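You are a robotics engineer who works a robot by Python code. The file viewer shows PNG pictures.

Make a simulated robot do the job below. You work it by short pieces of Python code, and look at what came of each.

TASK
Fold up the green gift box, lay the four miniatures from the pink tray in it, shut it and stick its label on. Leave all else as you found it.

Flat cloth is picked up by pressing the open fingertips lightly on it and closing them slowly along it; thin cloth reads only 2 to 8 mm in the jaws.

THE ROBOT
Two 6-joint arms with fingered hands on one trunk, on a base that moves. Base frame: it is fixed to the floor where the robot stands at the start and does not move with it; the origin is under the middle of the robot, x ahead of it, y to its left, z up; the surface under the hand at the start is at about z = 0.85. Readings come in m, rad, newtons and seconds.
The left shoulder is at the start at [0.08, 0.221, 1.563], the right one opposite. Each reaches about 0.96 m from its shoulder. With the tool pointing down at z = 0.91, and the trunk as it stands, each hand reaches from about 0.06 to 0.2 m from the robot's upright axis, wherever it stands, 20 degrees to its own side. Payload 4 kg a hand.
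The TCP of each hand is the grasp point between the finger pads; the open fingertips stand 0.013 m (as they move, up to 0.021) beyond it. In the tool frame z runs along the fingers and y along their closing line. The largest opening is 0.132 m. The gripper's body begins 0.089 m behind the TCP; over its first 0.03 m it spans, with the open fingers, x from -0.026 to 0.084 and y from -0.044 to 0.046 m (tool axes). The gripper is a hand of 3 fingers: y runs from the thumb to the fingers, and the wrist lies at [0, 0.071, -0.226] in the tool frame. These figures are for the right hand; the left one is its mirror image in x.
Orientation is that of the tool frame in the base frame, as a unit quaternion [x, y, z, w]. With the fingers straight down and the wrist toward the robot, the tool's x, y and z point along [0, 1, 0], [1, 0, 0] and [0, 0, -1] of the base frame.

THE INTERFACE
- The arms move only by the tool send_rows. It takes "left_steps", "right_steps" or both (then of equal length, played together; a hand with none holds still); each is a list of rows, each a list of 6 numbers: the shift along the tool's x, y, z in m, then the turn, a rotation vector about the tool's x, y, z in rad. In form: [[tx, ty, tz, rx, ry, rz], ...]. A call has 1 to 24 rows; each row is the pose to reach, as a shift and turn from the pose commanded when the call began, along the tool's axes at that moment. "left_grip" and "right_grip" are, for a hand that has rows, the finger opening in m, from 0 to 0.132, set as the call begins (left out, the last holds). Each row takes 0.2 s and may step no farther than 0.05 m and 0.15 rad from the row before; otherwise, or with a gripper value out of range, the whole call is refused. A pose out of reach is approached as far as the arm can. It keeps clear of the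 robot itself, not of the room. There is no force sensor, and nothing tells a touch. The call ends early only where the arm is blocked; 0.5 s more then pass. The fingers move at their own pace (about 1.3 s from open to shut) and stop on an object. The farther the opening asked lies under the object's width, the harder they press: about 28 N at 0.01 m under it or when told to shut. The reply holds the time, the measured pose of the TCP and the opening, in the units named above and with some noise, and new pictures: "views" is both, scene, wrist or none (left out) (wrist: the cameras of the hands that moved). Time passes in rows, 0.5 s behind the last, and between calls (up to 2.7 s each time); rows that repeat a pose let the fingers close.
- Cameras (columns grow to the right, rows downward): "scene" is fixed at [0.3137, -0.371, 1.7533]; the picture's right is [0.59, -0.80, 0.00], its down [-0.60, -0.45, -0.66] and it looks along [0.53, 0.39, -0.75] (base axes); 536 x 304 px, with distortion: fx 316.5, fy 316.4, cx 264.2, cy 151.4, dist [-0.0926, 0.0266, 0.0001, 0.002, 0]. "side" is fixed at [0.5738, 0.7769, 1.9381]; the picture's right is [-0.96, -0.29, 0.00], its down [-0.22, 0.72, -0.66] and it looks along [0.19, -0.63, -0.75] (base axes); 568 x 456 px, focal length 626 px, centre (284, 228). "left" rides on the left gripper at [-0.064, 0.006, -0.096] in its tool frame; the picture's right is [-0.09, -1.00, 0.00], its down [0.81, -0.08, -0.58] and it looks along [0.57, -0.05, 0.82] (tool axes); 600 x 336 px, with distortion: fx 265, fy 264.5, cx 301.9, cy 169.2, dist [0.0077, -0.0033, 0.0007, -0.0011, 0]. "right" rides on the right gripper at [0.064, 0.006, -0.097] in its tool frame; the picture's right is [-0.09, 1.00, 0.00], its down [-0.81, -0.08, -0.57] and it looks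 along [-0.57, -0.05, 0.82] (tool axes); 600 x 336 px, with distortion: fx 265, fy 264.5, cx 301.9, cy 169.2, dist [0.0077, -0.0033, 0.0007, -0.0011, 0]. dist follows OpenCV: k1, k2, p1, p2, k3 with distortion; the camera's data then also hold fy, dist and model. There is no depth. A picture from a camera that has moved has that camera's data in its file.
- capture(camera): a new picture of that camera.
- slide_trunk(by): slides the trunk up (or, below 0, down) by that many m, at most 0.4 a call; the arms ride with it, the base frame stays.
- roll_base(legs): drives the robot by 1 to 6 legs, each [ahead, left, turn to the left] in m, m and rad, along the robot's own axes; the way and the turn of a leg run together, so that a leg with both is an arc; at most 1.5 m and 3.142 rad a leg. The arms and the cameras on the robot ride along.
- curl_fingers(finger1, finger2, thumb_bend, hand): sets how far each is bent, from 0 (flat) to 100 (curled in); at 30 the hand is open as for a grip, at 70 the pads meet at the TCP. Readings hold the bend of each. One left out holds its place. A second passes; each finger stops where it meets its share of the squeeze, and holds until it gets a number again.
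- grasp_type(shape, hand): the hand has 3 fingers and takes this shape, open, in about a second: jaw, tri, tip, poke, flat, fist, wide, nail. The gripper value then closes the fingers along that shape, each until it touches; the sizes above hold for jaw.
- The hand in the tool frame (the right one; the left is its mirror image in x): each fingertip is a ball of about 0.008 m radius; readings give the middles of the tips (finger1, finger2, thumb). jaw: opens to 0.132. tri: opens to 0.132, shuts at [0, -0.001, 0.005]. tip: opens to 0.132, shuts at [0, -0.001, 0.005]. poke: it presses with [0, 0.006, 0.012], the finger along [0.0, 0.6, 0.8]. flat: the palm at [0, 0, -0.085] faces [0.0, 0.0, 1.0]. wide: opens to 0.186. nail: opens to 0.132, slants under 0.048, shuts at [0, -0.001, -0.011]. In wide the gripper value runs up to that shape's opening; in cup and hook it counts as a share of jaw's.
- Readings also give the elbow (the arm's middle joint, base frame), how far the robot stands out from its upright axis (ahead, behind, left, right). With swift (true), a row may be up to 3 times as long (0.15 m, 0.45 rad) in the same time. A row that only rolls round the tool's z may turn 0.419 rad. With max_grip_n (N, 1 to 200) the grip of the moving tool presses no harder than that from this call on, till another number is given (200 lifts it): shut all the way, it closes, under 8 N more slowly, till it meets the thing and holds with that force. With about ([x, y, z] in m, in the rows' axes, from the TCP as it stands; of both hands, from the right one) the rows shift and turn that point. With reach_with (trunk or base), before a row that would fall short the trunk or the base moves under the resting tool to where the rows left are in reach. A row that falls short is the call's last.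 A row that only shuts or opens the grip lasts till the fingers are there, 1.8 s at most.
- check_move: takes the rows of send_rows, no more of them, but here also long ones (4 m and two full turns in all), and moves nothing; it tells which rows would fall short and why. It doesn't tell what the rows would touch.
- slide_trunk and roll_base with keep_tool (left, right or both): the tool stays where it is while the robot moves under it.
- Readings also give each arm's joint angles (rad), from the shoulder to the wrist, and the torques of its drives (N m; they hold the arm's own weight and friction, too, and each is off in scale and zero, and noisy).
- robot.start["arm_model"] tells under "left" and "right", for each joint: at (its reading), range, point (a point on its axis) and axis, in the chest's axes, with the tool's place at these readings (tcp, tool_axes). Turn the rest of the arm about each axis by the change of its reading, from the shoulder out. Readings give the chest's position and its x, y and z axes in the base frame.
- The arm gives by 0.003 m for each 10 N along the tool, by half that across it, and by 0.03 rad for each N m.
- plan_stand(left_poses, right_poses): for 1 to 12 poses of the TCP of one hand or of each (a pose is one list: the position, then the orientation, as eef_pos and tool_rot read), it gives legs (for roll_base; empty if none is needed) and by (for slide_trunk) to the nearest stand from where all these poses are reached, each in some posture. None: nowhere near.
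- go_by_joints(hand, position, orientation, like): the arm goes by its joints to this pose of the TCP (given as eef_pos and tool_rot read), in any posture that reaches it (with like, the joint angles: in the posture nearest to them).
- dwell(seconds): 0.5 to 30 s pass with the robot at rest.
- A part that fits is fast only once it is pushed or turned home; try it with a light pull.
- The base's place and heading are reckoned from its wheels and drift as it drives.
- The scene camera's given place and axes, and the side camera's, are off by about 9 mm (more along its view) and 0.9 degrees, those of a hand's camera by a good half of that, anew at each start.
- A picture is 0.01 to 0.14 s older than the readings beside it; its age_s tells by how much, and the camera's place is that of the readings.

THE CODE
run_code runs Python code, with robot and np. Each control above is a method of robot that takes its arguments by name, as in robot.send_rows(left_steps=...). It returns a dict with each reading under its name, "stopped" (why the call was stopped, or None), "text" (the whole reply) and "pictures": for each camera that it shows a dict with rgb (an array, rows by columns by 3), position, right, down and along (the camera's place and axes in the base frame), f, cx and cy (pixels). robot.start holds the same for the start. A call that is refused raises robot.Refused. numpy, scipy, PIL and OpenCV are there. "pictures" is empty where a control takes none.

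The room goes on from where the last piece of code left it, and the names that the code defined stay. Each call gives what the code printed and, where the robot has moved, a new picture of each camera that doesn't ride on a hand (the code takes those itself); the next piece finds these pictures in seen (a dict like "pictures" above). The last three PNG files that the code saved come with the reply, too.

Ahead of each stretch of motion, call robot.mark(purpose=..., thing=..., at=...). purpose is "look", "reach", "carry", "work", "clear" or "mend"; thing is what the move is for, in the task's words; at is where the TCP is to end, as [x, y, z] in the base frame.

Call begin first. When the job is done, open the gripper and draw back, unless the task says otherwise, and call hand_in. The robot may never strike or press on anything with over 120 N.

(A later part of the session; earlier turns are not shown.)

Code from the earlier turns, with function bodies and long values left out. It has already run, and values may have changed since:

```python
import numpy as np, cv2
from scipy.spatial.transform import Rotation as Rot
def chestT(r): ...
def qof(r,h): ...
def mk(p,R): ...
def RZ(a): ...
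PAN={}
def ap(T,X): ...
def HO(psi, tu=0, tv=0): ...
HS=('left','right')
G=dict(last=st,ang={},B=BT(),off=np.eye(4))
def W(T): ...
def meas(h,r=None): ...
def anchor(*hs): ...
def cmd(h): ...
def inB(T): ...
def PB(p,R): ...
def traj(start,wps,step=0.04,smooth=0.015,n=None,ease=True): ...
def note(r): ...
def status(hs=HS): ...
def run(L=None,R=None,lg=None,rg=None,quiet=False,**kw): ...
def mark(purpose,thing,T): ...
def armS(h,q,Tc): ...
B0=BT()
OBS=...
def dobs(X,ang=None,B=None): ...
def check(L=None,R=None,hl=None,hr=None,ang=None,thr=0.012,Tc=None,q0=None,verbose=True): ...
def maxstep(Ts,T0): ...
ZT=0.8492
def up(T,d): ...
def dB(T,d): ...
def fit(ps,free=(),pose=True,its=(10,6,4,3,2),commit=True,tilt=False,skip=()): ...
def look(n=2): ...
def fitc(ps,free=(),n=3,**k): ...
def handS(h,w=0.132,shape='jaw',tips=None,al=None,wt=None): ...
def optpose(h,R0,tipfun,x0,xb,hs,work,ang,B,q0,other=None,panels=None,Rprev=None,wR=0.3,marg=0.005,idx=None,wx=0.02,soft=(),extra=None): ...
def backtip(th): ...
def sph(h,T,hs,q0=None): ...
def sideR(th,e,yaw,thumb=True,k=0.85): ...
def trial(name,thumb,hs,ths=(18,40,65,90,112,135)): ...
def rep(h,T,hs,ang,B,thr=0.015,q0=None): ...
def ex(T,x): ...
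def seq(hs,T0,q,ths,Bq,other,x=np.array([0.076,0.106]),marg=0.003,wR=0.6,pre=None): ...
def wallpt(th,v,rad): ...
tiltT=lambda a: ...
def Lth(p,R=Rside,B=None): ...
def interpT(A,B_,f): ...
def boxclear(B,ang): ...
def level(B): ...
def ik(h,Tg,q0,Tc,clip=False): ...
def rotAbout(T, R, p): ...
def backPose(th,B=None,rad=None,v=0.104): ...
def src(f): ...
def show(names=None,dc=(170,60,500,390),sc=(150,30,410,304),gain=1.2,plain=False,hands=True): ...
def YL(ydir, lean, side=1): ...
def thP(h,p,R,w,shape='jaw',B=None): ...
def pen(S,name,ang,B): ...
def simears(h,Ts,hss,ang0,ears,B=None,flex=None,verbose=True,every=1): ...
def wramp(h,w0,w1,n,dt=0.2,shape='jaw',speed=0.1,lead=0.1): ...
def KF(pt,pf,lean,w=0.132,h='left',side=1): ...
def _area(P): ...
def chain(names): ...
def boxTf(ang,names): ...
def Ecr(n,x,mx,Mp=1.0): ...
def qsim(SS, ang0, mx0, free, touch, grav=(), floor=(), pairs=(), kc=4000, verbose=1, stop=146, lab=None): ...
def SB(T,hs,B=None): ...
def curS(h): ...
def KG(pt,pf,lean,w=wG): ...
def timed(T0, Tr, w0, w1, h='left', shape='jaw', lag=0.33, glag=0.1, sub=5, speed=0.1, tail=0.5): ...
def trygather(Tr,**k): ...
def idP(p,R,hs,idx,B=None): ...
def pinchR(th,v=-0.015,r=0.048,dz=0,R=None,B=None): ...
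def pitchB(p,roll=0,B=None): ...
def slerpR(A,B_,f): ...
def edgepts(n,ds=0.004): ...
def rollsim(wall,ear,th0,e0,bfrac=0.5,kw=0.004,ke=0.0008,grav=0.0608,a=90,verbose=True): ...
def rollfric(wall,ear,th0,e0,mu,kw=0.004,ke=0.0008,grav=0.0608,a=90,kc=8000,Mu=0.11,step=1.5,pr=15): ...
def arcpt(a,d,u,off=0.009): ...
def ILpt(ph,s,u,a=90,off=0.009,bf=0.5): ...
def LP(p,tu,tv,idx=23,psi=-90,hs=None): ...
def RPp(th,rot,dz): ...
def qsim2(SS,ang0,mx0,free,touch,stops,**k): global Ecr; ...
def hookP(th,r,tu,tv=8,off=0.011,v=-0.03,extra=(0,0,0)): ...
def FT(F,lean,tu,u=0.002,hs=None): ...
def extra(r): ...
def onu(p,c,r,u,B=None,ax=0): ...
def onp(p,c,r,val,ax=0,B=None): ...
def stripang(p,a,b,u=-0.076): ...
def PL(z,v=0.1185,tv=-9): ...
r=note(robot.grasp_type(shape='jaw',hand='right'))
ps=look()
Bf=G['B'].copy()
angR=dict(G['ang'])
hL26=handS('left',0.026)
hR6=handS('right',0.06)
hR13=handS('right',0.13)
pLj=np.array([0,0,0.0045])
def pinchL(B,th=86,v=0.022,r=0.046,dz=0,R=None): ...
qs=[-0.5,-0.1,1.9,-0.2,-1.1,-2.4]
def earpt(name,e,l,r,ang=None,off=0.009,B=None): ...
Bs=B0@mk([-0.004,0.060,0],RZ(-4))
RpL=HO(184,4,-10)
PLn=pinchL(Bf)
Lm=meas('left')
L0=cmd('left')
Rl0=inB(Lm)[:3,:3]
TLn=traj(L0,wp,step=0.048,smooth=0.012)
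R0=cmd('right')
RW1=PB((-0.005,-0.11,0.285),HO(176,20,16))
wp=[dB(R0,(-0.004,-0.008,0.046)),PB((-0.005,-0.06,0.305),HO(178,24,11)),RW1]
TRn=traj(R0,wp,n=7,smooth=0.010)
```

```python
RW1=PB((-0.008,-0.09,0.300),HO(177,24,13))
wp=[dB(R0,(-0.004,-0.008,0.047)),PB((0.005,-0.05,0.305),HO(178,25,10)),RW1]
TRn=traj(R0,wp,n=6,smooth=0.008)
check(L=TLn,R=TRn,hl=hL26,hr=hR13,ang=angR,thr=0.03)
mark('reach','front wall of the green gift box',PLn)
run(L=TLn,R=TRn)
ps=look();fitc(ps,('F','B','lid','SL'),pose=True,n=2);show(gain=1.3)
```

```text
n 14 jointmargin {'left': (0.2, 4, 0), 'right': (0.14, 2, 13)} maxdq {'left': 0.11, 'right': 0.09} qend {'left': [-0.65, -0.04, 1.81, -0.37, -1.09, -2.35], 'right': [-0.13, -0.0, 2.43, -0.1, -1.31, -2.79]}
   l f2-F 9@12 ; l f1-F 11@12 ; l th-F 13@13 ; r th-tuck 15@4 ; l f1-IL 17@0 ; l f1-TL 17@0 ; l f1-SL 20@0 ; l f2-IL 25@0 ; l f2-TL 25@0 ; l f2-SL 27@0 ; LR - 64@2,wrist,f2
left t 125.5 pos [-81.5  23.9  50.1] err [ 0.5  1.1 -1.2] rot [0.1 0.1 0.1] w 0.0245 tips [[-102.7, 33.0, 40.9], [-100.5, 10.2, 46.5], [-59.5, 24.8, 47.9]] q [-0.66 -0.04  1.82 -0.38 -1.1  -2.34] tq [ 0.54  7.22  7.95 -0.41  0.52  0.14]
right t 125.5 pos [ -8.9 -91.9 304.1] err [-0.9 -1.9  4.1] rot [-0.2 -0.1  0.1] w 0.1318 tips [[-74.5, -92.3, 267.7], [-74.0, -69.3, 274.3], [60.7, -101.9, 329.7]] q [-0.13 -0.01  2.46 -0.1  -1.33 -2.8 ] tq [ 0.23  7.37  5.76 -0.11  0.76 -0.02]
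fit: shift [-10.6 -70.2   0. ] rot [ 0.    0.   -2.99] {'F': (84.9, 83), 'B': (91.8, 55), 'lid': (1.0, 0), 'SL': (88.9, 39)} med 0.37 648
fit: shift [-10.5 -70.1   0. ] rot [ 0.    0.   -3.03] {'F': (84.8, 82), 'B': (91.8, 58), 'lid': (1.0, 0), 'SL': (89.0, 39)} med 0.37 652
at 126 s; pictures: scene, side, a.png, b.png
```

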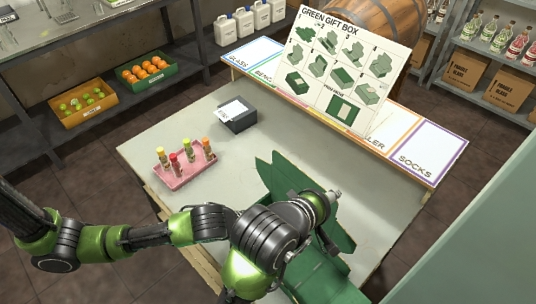

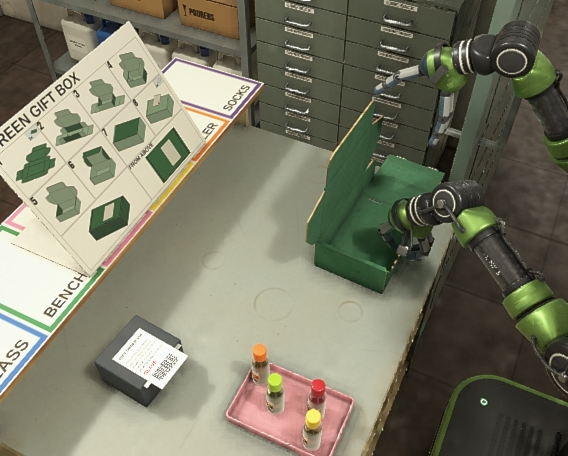

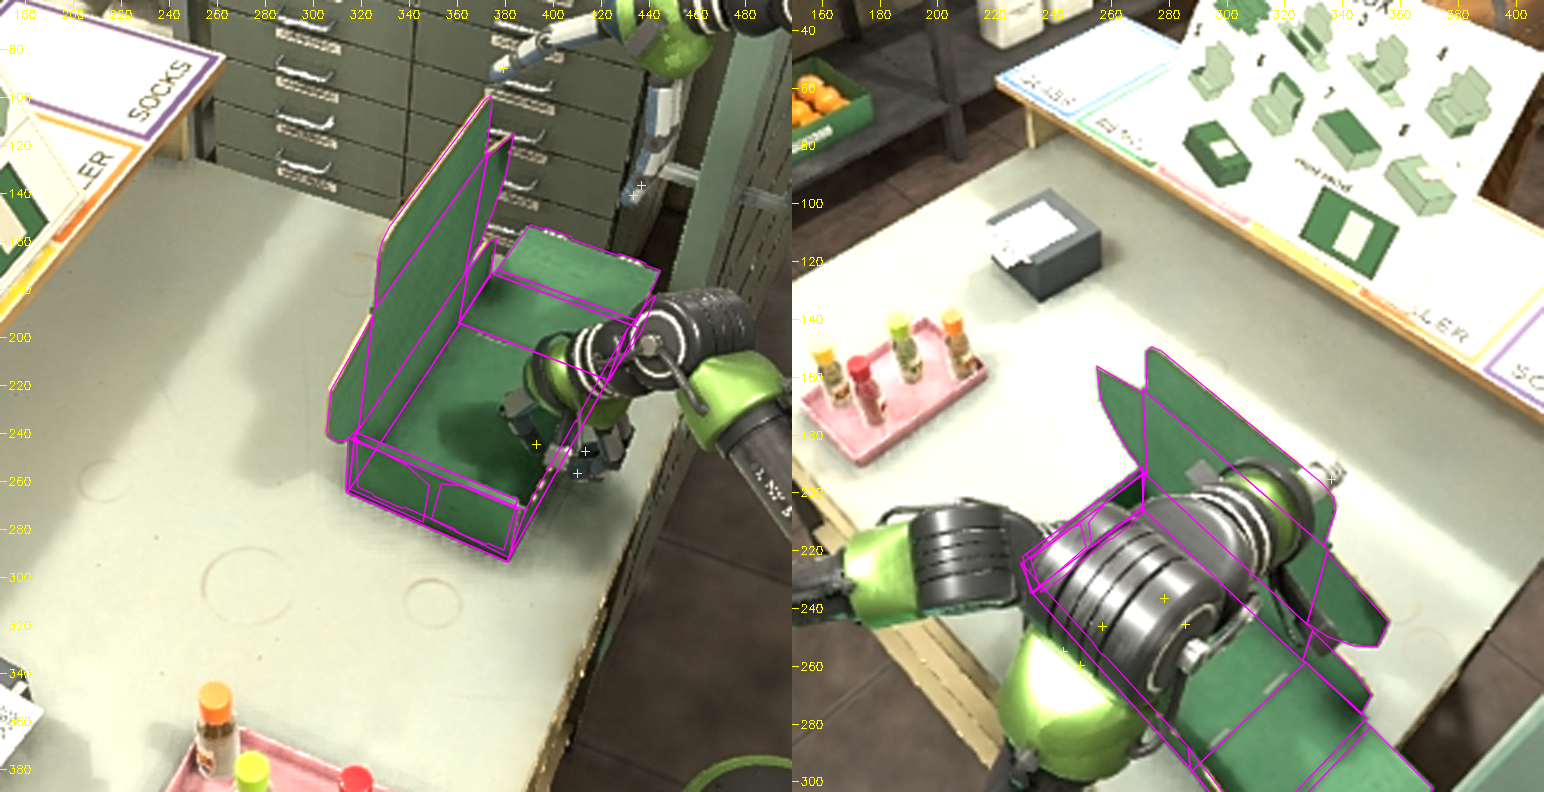

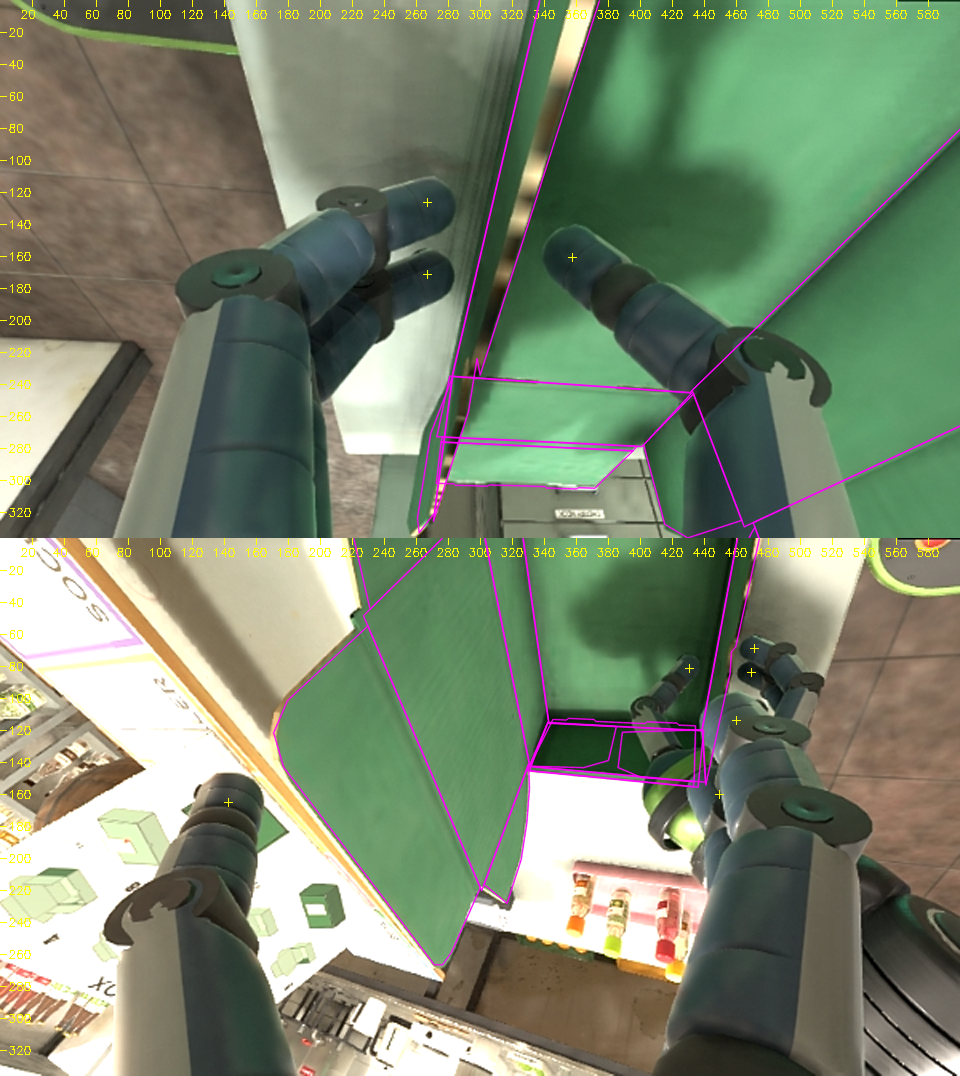

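```python
ps=look(2)
status()
print(G['ang'])
print(np.round(np.linalg.inv(B0)@G['B'],4))
show()
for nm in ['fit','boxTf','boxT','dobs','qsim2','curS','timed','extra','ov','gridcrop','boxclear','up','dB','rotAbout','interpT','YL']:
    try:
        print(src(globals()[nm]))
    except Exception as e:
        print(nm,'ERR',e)
print(PAN)
```

```text
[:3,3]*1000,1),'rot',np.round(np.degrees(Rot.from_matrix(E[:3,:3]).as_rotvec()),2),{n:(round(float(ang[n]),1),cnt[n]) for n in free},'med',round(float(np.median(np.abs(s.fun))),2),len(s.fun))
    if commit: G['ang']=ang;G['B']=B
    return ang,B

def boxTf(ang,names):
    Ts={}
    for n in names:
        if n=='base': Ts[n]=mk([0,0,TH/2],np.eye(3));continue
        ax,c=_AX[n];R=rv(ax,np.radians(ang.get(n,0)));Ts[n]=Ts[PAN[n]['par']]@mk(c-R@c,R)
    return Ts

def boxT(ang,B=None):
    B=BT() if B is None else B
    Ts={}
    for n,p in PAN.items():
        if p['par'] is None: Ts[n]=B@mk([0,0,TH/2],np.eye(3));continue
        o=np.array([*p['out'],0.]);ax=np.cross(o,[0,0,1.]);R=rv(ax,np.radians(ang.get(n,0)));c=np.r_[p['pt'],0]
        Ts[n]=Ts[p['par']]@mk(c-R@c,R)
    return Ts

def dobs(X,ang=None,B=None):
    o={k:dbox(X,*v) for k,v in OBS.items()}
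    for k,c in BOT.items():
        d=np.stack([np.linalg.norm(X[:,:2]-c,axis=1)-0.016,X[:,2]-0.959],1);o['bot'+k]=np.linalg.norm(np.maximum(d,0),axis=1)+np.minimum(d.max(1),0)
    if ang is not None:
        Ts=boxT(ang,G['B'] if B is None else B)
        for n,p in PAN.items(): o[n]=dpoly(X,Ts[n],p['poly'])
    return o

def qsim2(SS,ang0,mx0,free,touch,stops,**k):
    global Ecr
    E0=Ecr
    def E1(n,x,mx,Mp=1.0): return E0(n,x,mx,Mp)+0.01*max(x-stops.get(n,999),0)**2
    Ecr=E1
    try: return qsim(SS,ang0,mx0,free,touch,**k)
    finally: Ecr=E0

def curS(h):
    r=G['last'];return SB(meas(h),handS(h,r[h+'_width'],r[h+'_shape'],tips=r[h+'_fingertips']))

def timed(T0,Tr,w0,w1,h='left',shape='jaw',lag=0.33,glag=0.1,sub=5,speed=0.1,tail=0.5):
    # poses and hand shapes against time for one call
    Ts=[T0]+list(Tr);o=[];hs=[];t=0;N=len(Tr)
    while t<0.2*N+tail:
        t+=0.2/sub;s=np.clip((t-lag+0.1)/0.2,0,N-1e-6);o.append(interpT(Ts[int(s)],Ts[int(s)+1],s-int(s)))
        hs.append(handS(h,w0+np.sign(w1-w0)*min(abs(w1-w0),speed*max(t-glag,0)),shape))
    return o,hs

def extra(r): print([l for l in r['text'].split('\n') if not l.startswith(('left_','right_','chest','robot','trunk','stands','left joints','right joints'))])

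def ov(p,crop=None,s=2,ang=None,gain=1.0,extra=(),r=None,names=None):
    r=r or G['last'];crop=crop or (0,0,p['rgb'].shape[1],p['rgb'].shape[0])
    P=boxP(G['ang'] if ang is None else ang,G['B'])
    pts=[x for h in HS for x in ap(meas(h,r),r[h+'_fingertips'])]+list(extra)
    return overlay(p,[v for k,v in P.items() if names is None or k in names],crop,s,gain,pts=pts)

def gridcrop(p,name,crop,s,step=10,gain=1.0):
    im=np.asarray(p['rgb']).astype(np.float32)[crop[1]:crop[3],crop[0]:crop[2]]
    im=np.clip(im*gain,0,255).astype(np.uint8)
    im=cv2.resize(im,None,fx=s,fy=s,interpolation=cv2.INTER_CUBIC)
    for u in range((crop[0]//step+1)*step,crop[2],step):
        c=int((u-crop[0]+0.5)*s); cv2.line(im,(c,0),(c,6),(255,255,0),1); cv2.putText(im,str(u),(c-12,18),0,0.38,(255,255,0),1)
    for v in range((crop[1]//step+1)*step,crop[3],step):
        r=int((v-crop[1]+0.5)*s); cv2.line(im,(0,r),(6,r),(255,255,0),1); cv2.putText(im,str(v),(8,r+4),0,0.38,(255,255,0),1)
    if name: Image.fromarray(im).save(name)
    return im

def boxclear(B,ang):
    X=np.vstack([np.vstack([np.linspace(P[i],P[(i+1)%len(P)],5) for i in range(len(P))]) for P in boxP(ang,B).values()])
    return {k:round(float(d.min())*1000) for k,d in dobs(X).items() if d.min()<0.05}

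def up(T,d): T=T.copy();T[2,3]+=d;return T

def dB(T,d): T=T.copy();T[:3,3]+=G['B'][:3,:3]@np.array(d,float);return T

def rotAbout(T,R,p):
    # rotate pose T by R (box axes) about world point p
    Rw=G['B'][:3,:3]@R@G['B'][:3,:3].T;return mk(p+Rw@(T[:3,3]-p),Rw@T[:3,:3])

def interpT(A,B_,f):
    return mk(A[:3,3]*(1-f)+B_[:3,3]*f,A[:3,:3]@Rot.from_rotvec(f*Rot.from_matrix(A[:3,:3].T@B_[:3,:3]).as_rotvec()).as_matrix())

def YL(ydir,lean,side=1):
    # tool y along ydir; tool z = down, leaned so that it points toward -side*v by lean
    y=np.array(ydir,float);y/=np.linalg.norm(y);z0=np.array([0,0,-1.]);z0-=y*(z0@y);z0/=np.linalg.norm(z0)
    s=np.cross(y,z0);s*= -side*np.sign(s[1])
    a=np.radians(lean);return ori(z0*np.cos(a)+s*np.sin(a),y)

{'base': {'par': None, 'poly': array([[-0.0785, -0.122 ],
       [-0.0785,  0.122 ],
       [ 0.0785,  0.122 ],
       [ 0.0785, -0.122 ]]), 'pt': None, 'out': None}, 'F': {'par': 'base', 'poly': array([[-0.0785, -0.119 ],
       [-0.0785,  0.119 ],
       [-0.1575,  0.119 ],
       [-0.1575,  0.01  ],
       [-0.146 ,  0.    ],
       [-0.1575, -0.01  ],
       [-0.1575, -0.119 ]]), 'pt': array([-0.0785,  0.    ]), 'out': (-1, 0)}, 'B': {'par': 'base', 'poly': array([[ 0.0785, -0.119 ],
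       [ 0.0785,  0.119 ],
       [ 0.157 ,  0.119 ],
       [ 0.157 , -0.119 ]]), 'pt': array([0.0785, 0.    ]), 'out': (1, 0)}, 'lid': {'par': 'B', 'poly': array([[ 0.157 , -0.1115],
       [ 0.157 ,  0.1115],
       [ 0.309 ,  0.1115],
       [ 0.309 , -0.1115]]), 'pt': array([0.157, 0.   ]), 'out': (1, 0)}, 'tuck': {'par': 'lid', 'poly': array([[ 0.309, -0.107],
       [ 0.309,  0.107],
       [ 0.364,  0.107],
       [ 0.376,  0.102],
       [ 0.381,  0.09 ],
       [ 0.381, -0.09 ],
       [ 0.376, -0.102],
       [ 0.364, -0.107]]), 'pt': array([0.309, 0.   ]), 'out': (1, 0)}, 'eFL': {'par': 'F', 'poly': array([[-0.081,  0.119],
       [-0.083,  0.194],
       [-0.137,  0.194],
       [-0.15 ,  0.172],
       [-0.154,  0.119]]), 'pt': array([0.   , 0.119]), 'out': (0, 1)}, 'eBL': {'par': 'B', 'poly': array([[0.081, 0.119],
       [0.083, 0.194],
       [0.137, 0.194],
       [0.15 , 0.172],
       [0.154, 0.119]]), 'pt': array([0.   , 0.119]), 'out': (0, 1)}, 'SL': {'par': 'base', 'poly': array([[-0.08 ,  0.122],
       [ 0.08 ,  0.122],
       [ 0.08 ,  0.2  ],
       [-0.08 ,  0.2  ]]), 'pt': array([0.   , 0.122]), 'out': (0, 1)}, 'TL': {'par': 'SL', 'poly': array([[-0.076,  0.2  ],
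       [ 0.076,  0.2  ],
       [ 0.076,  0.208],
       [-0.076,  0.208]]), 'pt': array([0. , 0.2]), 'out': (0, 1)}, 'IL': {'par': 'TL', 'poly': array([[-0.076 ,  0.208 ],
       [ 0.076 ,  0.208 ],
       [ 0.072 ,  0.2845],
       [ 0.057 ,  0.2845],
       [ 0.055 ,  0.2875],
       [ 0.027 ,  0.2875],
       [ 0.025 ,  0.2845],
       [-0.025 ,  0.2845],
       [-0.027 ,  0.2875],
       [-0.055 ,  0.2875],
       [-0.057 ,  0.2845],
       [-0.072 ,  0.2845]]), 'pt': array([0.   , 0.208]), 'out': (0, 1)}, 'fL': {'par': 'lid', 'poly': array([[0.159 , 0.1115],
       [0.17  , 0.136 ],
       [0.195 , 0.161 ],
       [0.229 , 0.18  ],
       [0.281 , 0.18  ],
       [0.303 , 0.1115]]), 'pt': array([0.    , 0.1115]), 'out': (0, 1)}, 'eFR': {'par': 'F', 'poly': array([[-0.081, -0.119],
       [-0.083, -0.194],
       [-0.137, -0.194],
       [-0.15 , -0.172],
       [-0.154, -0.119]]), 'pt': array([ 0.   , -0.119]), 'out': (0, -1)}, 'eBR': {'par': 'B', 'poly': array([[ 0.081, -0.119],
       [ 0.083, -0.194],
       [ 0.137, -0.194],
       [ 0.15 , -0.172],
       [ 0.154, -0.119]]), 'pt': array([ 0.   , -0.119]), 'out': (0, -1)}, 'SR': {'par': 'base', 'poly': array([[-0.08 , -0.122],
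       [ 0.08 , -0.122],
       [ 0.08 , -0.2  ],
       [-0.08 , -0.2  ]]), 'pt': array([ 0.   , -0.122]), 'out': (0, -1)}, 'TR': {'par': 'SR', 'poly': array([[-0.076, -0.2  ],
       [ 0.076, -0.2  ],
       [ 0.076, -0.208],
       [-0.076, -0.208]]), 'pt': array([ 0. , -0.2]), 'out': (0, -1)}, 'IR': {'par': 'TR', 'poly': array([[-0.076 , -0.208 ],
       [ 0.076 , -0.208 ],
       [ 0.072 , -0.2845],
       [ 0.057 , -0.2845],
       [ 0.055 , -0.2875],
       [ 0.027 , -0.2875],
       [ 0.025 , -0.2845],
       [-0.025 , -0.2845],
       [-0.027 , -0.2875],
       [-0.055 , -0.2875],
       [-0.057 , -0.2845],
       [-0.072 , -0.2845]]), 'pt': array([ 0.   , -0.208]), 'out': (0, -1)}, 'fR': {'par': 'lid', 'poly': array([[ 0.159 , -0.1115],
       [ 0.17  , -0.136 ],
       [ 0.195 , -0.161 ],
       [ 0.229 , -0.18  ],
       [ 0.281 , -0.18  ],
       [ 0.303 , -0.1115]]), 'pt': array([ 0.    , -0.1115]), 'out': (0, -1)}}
at 126 s; pictures: a.png, b.png
```

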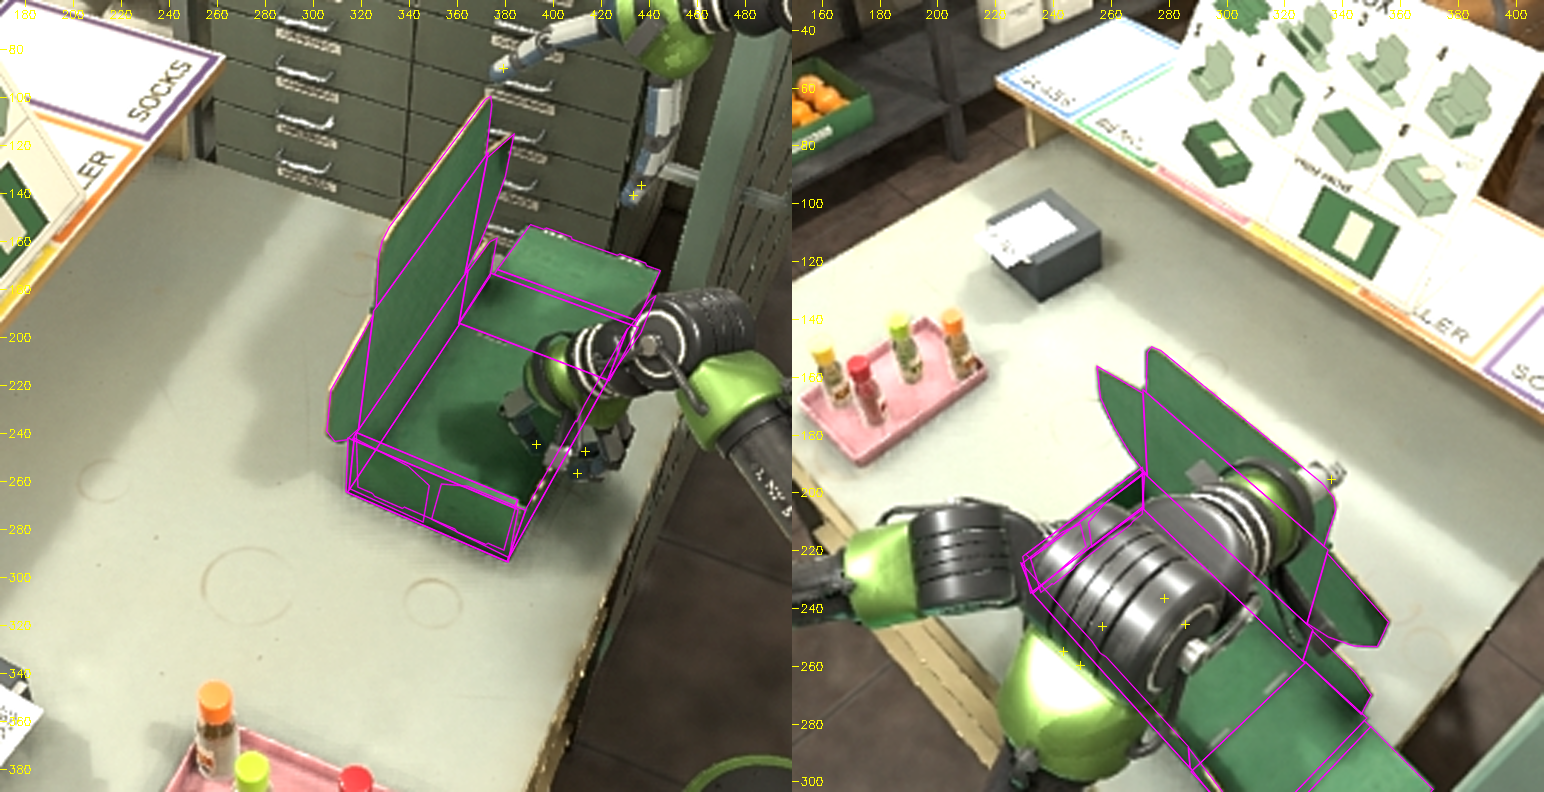

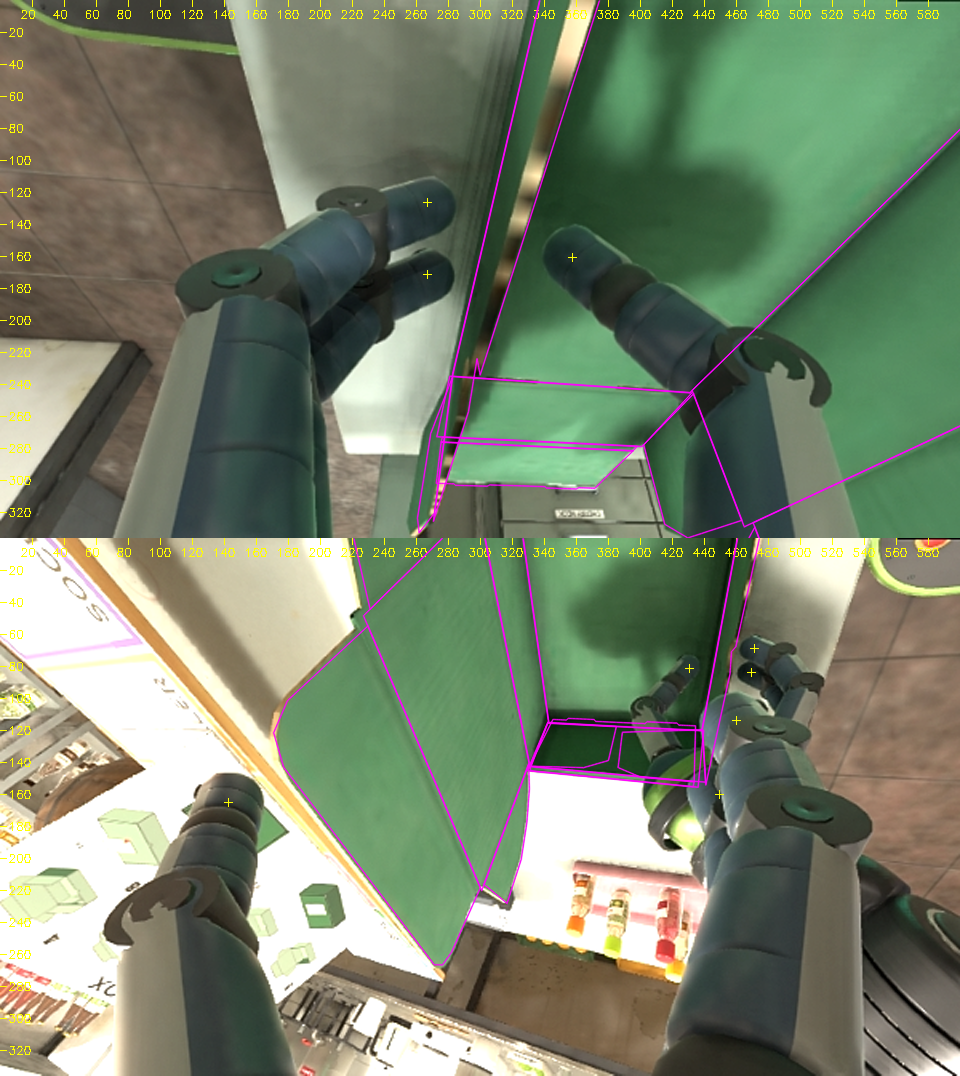

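```python
status()
print({k:round(float(v),1) for k,v in G['ang'].items()})
print(np.round(np.linalg.inv(B0)@G['B'],4))
print(np.round(np.linalg.inv(B0)@Bs,4))
print(np.round(inB(PLn),4))
print(angR)
print(OBS.keys())
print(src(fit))
```

```text
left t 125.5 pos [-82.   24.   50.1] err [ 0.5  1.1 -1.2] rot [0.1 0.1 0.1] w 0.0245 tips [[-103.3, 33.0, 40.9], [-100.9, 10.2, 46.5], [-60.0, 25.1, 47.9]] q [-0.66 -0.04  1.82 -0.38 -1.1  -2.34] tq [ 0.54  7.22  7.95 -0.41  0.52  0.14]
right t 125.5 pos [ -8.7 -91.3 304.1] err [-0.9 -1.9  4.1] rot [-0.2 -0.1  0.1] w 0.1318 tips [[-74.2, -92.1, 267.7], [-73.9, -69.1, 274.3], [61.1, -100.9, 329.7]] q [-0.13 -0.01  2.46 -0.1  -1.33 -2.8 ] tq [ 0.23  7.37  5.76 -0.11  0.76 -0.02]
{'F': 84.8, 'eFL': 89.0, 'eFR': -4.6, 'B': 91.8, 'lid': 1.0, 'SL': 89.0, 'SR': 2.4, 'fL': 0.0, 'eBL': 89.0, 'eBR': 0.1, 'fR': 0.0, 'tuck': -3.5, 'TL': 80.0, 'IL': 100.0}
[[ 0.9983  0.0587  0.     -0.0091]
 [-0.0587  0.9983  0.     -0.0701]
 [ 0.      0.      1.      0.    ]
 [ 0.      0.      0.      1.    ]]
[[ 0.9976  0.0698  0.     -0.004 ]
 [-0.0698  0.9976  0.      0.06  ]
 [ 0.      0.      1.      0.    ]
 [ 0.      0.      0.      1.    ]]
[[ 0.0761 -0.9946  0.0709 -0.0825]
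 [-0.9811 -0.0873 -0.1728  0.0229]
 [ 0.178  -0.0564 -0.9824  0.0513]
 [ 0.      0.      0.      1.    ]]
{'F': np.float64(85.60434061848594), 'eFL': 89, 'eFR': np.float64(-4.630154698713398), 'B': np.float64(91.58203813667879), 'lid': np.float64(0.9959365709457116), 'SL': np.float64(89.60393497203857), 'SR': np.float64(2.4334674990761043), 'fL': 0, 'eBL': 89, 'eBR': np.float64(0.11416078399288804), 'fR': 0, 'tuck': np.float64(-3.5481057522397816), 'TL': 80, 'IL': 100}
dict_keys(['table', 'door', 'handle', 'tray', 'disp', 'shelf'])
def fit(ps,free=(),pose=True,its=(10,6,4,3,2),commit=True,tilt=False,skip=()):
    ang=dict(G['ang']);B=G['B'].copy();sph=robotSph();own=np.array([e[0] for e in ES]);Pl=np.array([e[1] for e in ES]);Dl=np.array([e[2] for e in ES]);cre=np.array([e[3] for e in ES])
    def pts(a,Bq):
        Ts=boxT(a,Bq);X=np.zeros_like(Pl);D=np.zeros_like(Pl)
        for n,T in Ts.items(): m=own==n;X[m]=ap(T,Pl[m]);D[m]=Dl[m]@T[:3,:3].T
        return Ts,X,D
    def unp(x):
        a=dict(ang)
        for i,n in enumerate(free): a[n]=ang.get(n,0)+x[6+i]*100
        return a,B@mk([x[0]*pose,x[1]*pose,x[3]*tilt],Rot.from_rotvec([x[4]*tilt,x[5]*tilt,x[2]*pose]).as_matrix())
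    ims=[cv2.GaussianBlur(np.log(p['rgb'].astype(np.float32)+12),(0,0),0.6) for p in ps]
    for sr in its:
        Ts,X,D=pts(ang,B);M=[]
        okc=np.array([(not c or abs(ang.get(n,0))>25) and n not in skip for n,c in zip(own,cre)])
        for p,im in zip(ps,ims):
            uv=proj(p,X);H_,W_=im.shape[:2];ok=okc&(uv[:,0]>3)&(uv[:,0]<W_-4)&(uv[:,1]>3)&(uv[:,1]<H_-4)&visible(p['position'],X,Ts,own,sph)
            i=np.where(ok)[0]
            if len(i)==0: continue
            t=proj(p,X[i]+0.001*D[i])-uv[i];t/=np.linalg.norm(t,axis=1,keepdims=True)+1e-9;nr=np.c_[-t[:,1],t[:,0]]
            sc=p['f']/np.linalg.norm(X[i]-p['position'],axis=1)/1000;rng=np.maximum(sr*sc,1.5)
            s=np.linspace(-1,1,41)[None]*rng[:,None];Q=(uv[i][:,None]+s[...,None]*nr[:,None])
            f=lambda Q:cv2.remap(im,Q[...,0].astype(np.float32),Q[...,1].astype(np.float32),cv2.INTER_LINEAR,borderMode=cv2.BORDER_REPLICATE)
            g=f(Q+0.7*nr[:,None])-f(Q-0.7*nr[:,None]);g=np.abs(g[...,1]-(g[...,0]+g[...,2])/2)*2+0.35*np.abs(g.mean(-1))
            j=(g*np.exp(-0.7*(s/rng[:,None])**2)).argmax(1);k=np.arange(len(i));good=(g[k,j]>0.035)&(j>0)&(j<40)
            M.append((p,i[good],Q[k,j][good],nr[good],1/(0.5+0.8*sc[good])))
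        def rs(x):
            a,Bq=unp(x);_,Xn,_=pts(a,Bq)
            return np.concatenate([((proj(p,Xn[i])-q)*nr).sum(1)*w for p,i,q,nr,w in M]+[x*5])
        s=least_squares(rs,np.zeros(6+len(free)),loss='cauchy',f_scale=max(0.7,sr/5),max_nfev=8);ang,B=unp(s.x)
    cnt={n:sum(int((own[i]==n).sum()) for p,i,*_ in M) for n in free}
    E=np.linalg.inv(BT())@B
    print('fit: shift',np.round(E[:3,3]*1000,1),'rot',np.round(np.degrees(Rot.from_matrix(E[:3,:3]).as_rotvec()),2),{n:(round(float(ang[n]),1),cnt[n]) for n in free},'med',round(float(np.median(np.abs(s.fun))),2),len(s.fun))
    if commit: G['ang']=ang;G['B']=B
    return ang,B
at 126 s; pictures: none, as the robot has not moved
```

```python
anchor('right')
mark('reach','green gift box',cmd('left'))
r=run(L=[cmd('left')],lg=0.0)
extra(r)
```

```text
left t 127.8 pos [-82.2  24.2  50.7] err [ 0.3  1.3 -0.6] rot [0.  0.2 0.1] w 0.002 tips [[-88.7, 34.6, 42.8], [-90.1, 11.1, 48.4], [-76.3, 24.9, 48.9]] q [-0.65 -0.04  1.82 -0.37 -1.1  -2.34] tq [ 1.07  8.16  8.75 -0.34  0.45  0.04]
['time: 127.8']
at 128 s; pictures: scene, side
```

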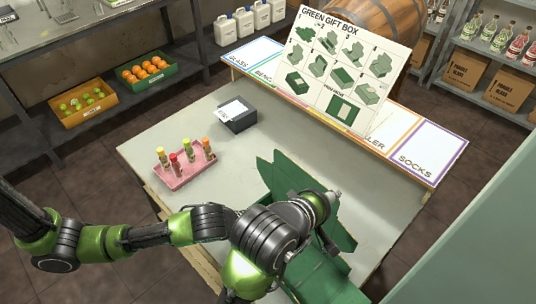

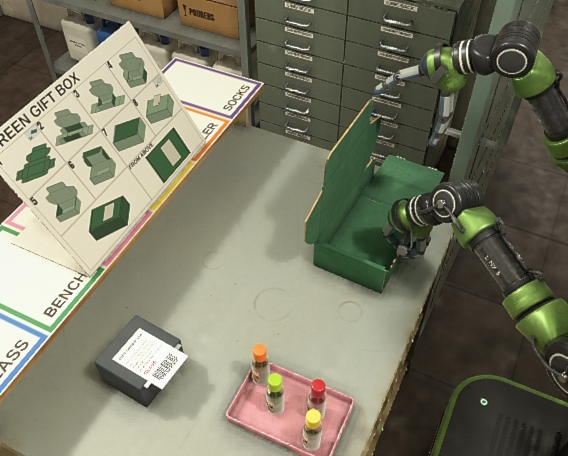

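```python
ps=look(2)
fitc(ps,('F','B','lid','eFR','eBR','SR'),3,tilt=True)
show()
print(boxclear(Bs,G['ang']))
```

```text
fit: shift [ -9.6 -69.8   0.6] rot [ 0.14 -0.17 -2.89] {'F': (86.5, 76), 'B': (90.6, 62), 'lid': (1.5, 0), 'eFR': (-8.8, 28), 'eBR': (-0.0, 43), 'SR': (1.3, 3)} med 0.31 648
fit: shift [ -9.5 -69.8   0.7] rot [ 0.14 -0.12 -2.9 ] {'F': (86.4, 74), 'B': (90.6, 62), 'lid': (1.5, 0), 'eFR': (-8.7, 28), 'eBR': (0.1, 42), 'SR': (1.3, 5)} med 0.32 650
fit: shift [ -9.5 -69.8   0.6] rot [ 0.13 -0.14 -2.9 ] {'F': (86.5, 75), 'B': (90.6, 62), 'lid': (1.4, 0), 'eFR': (-8.8, 28), 'eBR': (-0.0, 43), 'SR': (1.3, 3)} med 0.31 649
{'table': 1}
at 128 s; pictures: a.png, b.png
```

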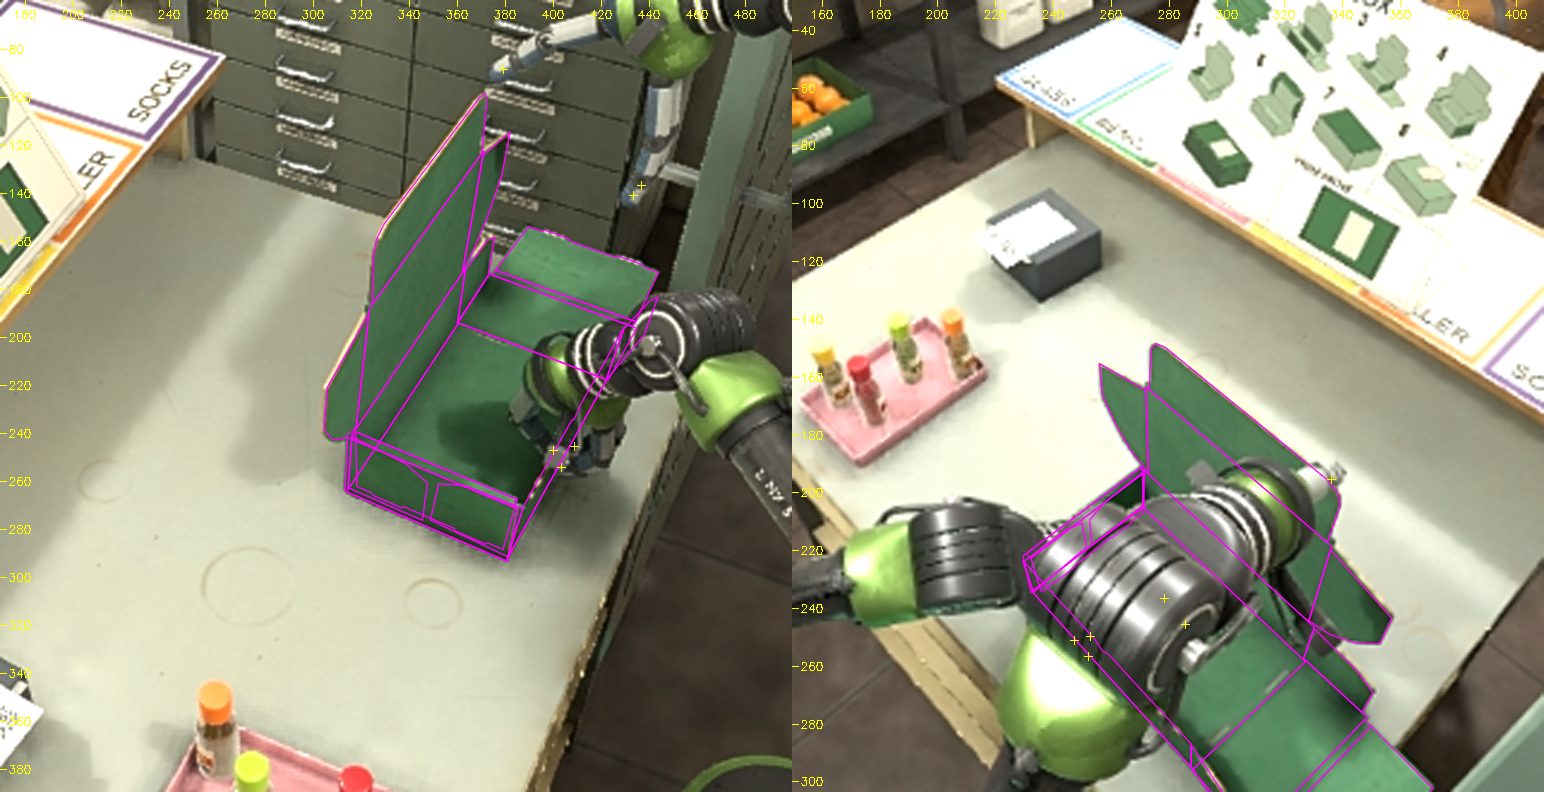

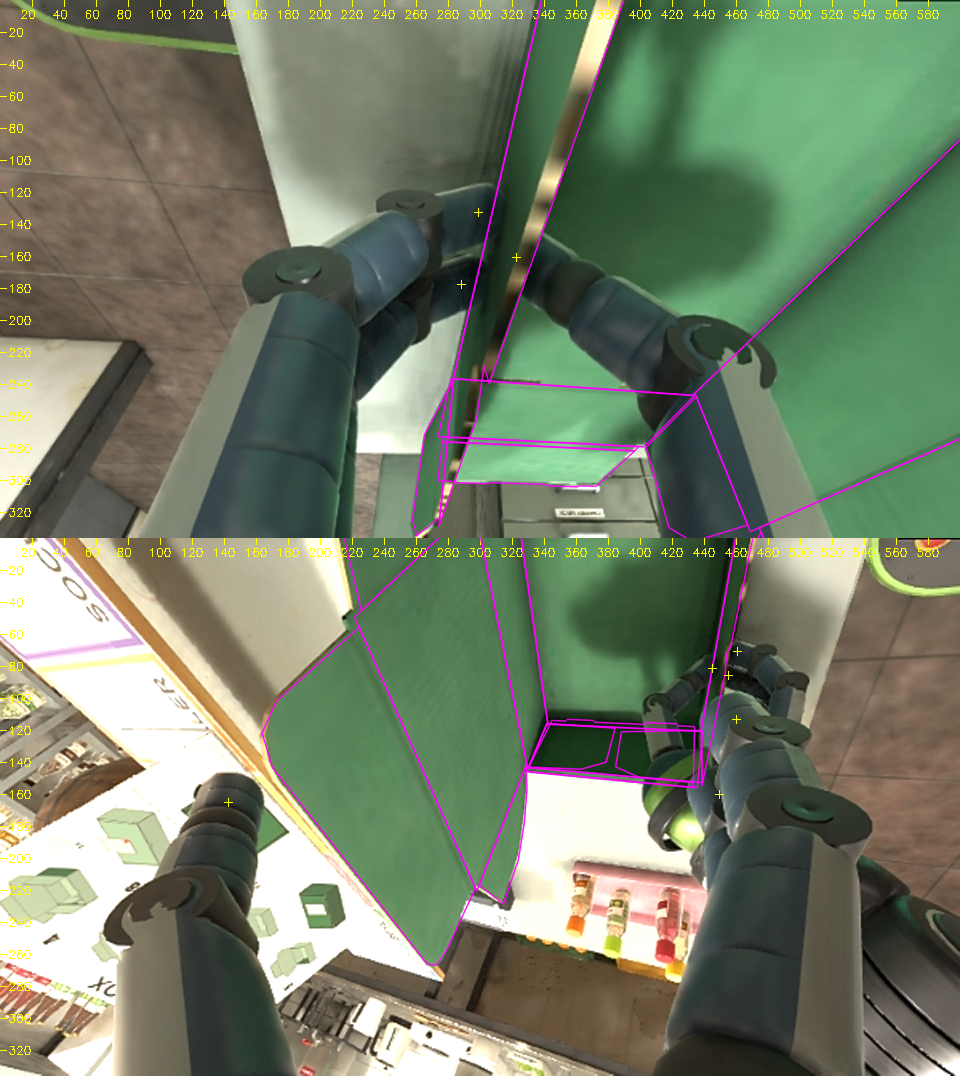

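```python
G['B']=level(G['B']);Bf=G['B'].copy();Bheld=Bf.copy()
angR=dict(G['ang'])
TLs=Bs@np.linalg.inv(Bf)@cmd('left')
hR45=handS('right',0.045)
print(np.round(hR45[0][[4,7,11,28,31,35]],4))
def RP(p,psi,tu,tv,idx,hs=None,B=None): return idP(p,HO(psi,tu,tv),hs or hR45,idx,B)
q=None
for e,psi,tu,tv in((0,168,5,28),(45,168,8,26),(90,168,12,22),(120,168,15,20),(148,168,15,18)):
    T=RP(earpt('eBR',e,0.054,0.044),psi,tu,tv,35,B=Bs);print(e,np.round((np.linalg.inv(Bs)@T)[:3,3],3))
    q=rep('right',T,hR45,dict(angR,eBR=e),Bs,q0=q)
for e,psi,tu,tv in((-8,168,5,22),(45,168,5,22),(90,168,5,22),(120,168,5,20),(138,168,5,18)):
    T=RP(earpt('eFR',e,0.054,0.044),psi,tu,tv,23,B=Bs);print(e,np.round((np.linalg.inv(Bs)@T)[:3,3],3))
    q=rep('right',T,hR45,dict(angR,eBR=71,eFR=e),Bs,q0=q)
```

```text
[[ 0.012   0.0497 -0.0458  0.0105]
 [ 0.012   0.0407 -0.0156  0.0095]
 [ 0.012   0.0299  0.005   0.008 ]
 [ 0.     -0.0539 -0.0435  0.0105]
 [ 0.     -0.041  -0.0189  0.0095]
 [ 0.     -0.0315  0.004   0.008 ]]
0 [ 0.056 -0.168  0.049]
  q [-0.07  0.08  1.62  0.15 -0.9  -2.63] m 0.37 e 0.0 th-eBR -0; f1-table 32;
45 [ 0.015 -0.158  0.047]
  q [-0.14 -0.05  1.75  0.02 -0.86 -2.51] m 0.49 e 0.0 th-eBR -0; f1-table 28;
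90 [-0.007 -0.121  0.045]
  q [-0.32 -0.1   1.79 -0.27 -0.83 -2.25] m 0.75 e 0.0 th-eBR 0; f1-eFR 7; f2-F 11; f1-table 24;
120 [-0.004 -0.092  0.043]
  q [-0.43 -0.07  1.75 -0.45 -0.83 -2.08] m 0.82 e 0.0 th-eBR 0; f1-F 6; f1-eFR 11; f1-table 21;
148 [ 0.011 -0.07   0.043]
  q [-0.47 -0.    1.68 -0.51 -0.86 -2.04] m 0.89 e 0.0 th-eBR 0; th-lid 15; f1-table 21;
-8 [-0.071 -0.191  0.044]
  q [-0.13 -0.26  1.97 -0.   -0.93 -2.57] m 0.43 e 0.0 f2-eFR -0; f1-table 27;
45 [-0.023 -0.183  0.047]
  q [-0.12 -0.12  1.86  0.01 -0.95 -2.58] m 0.43 e 0.0 f2-eFR 0; f1-table 30;
90 [-0.001 -0.147  0.048]
  q [-0.21 -0.05  1.78 -0.07 -0.95 -2.47] m 0.53 e 0.0 f2-eFR 0; th-eBR 7; f1-table 31;
120 [-0.004 -0.119  0.049]
  q [-0.3  -0.02  1.76 -0.17 -0.98 -2.37] m 0.63 e 0.0 th-eBR -10; f2-eFR -3; f1-table 32;
138 [-0.012 -0.104  0.049]
  q [-0.37 -0.02  1.76 -0.25 -1.01 -2.31] m 0.69 e 0.0 f2-eFR -8; th-eBR 2; f1-F 6; f1-table 32;
at 128 s; pictures: none, as the robot has not moved
```

```python
def check2(L=None,R=None,hl=None,hr=None,ang=None,Bl=None,thr=0.012,Tc=None,q0=None,verbose=True,ign=()):
    Tc=W(chestT(G['last'])) if Tc is None else Tc
    tr={'left':list(L) if L is not None else [cmd('left')],'right':list(R) if R is not None else [cmd('right')]}
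    n=max(len(t) for t in tr.values())
    for t in tr.values(): t+=[t[-1]]*(n-len(t))
    q={h:qof(G['last'],h) for h in HS} if q0 is None else dict(q0)
    hm={'left':hl,'right':hr};worst={};jm={h:(9,0,0) for h in HS};dq={h:0 for h in HS}
    pick=lambda x,i:x[min(i,len(x)-1)] if isinstance(x,list) else x
    for i in range(n):
        S={};a=G['ang'] if ang is None else pick(ang,i);Bq=G['B'] if Bl is None else pick(Bl,i)
        for h in HS:
            qn,e,m=ik(h,tr[h][i],q[h],Tc)
            if i>0:dq[h]=max(dq[h],np.abs(qn-q[h]).max())
            q[h]=qn
            if e>2e-3: print(h,i,'unreachable',round(e,4))
            if m.min()<jm[h][0]: jm[h]=(round(float(m.min()),2),int(m.argmin()),i)
            x=pick(hm[h],i)
            s,l=x if x is not None else handS(h,G['last'][h+'_width'],G['last'][h+'_shape'],tips=G['last'][h+'_fingertips'])
            s2,l2=armS(h,qn,Tc);X=np.vstack([ap(tr[h][i],s[:,:3]),s2[:,:3]]);r=np.r_[s[:,3],s2[:,3]];l=np.r_[l,l2];S[h]=(X,r,l)
            for k,d in dobs(X,a,Bq).items():
                d=d-r
                for lab in set(l[d<(thr if (k in PAN or k=='table') else max(thr,0.03))]):
                    v=d[l==lab].min();key=(h[0],str(lab),k)
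                    if (h[0],k) in ign: continue
                    if key not in worst or v<worst[key][0]: worst[key]=(v,i)
        D=np.linalg.norm(S['left'][0][:,None]-S['right'][0][None],axis=-1)-S['left'][1][:,None]-S['right'][1][None]
        a_,b_=np.unravel_index(D.argmin(),D.shape);key=('LR','','')
        if key not in worst or D.min()<worst[key][0]: worst[key]=(D.min(),i,str(S['left'][2][a_]),str(S['right'][2][b_]))
    if verbose:
        print('n',n,'jointmargin',jm,'maxdq',{h:round(float(v),2) for h,v in dq.items()},'qend',{h:np.round(v,2).tolist() for h,v in q.items()})
        print('  ',' ; '.join('%s %s-%s %.0f@%s'%(*k,v[0]*1000,','.join(map(str,v[1:]))) for k,v in sorted(worst.items(),key=lambda a:a[1][0])))
    return q
hR40=handS('right',0.04)
Tpre=RP(earpt('eBR',0,0.054,0.046,off=0.017),168,5,28,35,hR40,Bs)
def along(T,d): return T@mk([0,0,d],np.eye(3))
Lp=traj(cmd('left'),[TLs],n=8)+[up(TLs,-0.003),up(TLs,-0.0055)]
w1=Bs@mk([0.02,-0.235,0.225],HO(172,14,20))
w2=along(Tpre,-0.10);w2[:3,3]+=Bs[:3,:3]@[0,-0.006,0]
Rp=traj(cmd('right'),[w1,w2,Tpre],n=13,smooth=0.03)
Bl=[T@np.linalg.inv(cmd('left'))@Bf for T in Lp[:8]]
hr=[handS('right',max(0.04,0.132-0.02*(i+1))) for i in range(13)]
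check2(Lp,Rp,hr=hr,Bl=Bl,thr=0.02,ign=(('l','F'),))
print(maxstep(cmd('right'),Rp) if 'maxstep' in globals() else '')
```

```text
n 13 jointmargin {'left': (0.25, 5, 8), 'right': (0.15, 2, 0)} maxdq {'left': 0.07, 'right': 0.09} qend {'left': [-0.29, -0.19, 1.94, -0.09, -0.99, -2.75], 'right': [-0.07, 0.11, 1.59, 0.15, -0.9, -2.63]}
   r th-eBR 7@11 ; r th-fR 11@4 ; r th-tuck 16@0 ; r body-fR 17@12 ; LR - 110@0,body,f2
Traceback (most recent call last):
  File "code132", line 44, in <module>
    print(maxstep(cmd('right'),Rp) if 'maxstep' in globals() else '')
          ~~~~~~~^^^^^^^^^^^^^^^^^
  File "code13", line 10, in maxstep
    Ts=[T0]+Ts;return max(np.linalg.norm(a[:3,3]-b[:3,3]) for a,b in zip(Ts,Ts[1:])),max(Rot.from_matrix(a[:3,:3].T@b[:3,:3]).magnitude() for a,b in zip(Ts,Ts[1:]))
                      ~~~^^^^^^^^^^^^^^^^^^^^^^^^^^^^^^^^^^^^^^^^^^^^^^^^^^^^^^^^^^^
ValueError: max() iterable argument is empty
at 128 s; pictures: none, as the robot has not moved
```

```python
def steps(T0,Ts):
    Ts=[T0]+list(Ts);return (round(max(np.linalg.norm(a[:3,3]-b[:3,3]) for a,b in zip(Ts,Ts[1:])),4),round(max(Rot.from_matrix(a[:3,:3].T@b[:3,:3]).magnitude() for a,b in zip(Ts,Ts[1:])),3))
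print(steps(cmd('right'),Rp),steps(cmd('left'),Lp))
# stop 60 mm short along the tool so the pictures can confirm the ear's place on the way in
Tst=along(Tpre,-0.075);Tst[:3,3]+=Bs[:3,:3]@[0,-0.005,0]
Rp=traj(cmd('right'),[w1,Tst],n=10,smooth=0.03)
check2(Lp,Rp,hr=hr,Bl=Bl,thr=0.02,ign=(('l','F'),))
mark('carry','green gift box',Lp[-1])
r=run(Lp,Rp,rg=0.04)
G['B']=Bs.copy()
ps=look(2)
fitc(ps,('F','B','lid','eFR','eBR','SR'),3,tilt=True)
show()
```

```text
(np.float64(0.0236), 0.07) (np.float64(0.0187), 0.002)
n 10 jointmargin {'left': (0.25, 5, 8), 'right': (0.15, 2, 0)} maxdq {'left': 0.07, 'right': 0.08} qend {'left': [-0.29, -0.19, 1.94, -0.09, -0.99, -2.75], 'right': [0.03, 0.1, 1.79, 0.21, -1.11, -2.7]}
   r th-fR 13@4 ; r th-tuck 16@0 ; LR - 110@0,body,f2
left t 130.9 pos [-84.9 153.8  48.7] err [1.4 0.2 2.9] rot [0.2 0.1 0.3] w 0.0022 tips [[-91.5, 164.8, 42.2], [-92.5, 140.6, 46.9], [-79.2, 154.1, 46.4]] q [-0.3  -0.2   1.96 -0.1  -1.   -2.74] tq [ 1.34  2.98  5.79 -0.71  0.01 -0.17]
right t 130.9 pos [ 55.  -78.  116.2] err [ 1.2  1.5 -1.1] rot [0.  0.2 0.1] w 0.038 tips [[26.6, -78.2, 106.1], [31.4, -59.0, 118.1], [84.3, -83.2, 111.8]] q [ 0.03  0.09  1.8   0.21 -1.11 -2.7 ] tq [ 0.88 11.76  6.4   0.3   0.41  0.08]
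fit: shift [-6.  59.7 -0.7] rot [ 0.25  0.65 -3.06] {'F': (85.7, 108), 'B': (91.5, 71), 'lid': (2.2, 0), 'eFR': (-8.7, 48), 'eBR': (0.1, 54), 'SR': (1.8, 7)} med 0.28 697
fit: shift [-6.  59.7 -0.7] rot [ 0.24  0.61 -3.07] {'F': (85.7, 108), 'B': (91.4, 72), 'lid': (2.2, 0), 'eFR': (-8.7, 48), 'eBR': (0.1, 54), 'SR': (1.8, 7)} med 0.27 699
fit: shift [-6.  59.8 -0.7] rot [ 0.25  0.66 -3.06] {'F': (85.7, 108), 'B': (91.5, 72), 'lid': (2.2, 0), 'eFR': (-8.7, 48), 'eBR': (0.1, 54), 'SR': (1.8, 7)} med 0.29 698
at 131 s; pictures: scene, side, a.png, b.png
```

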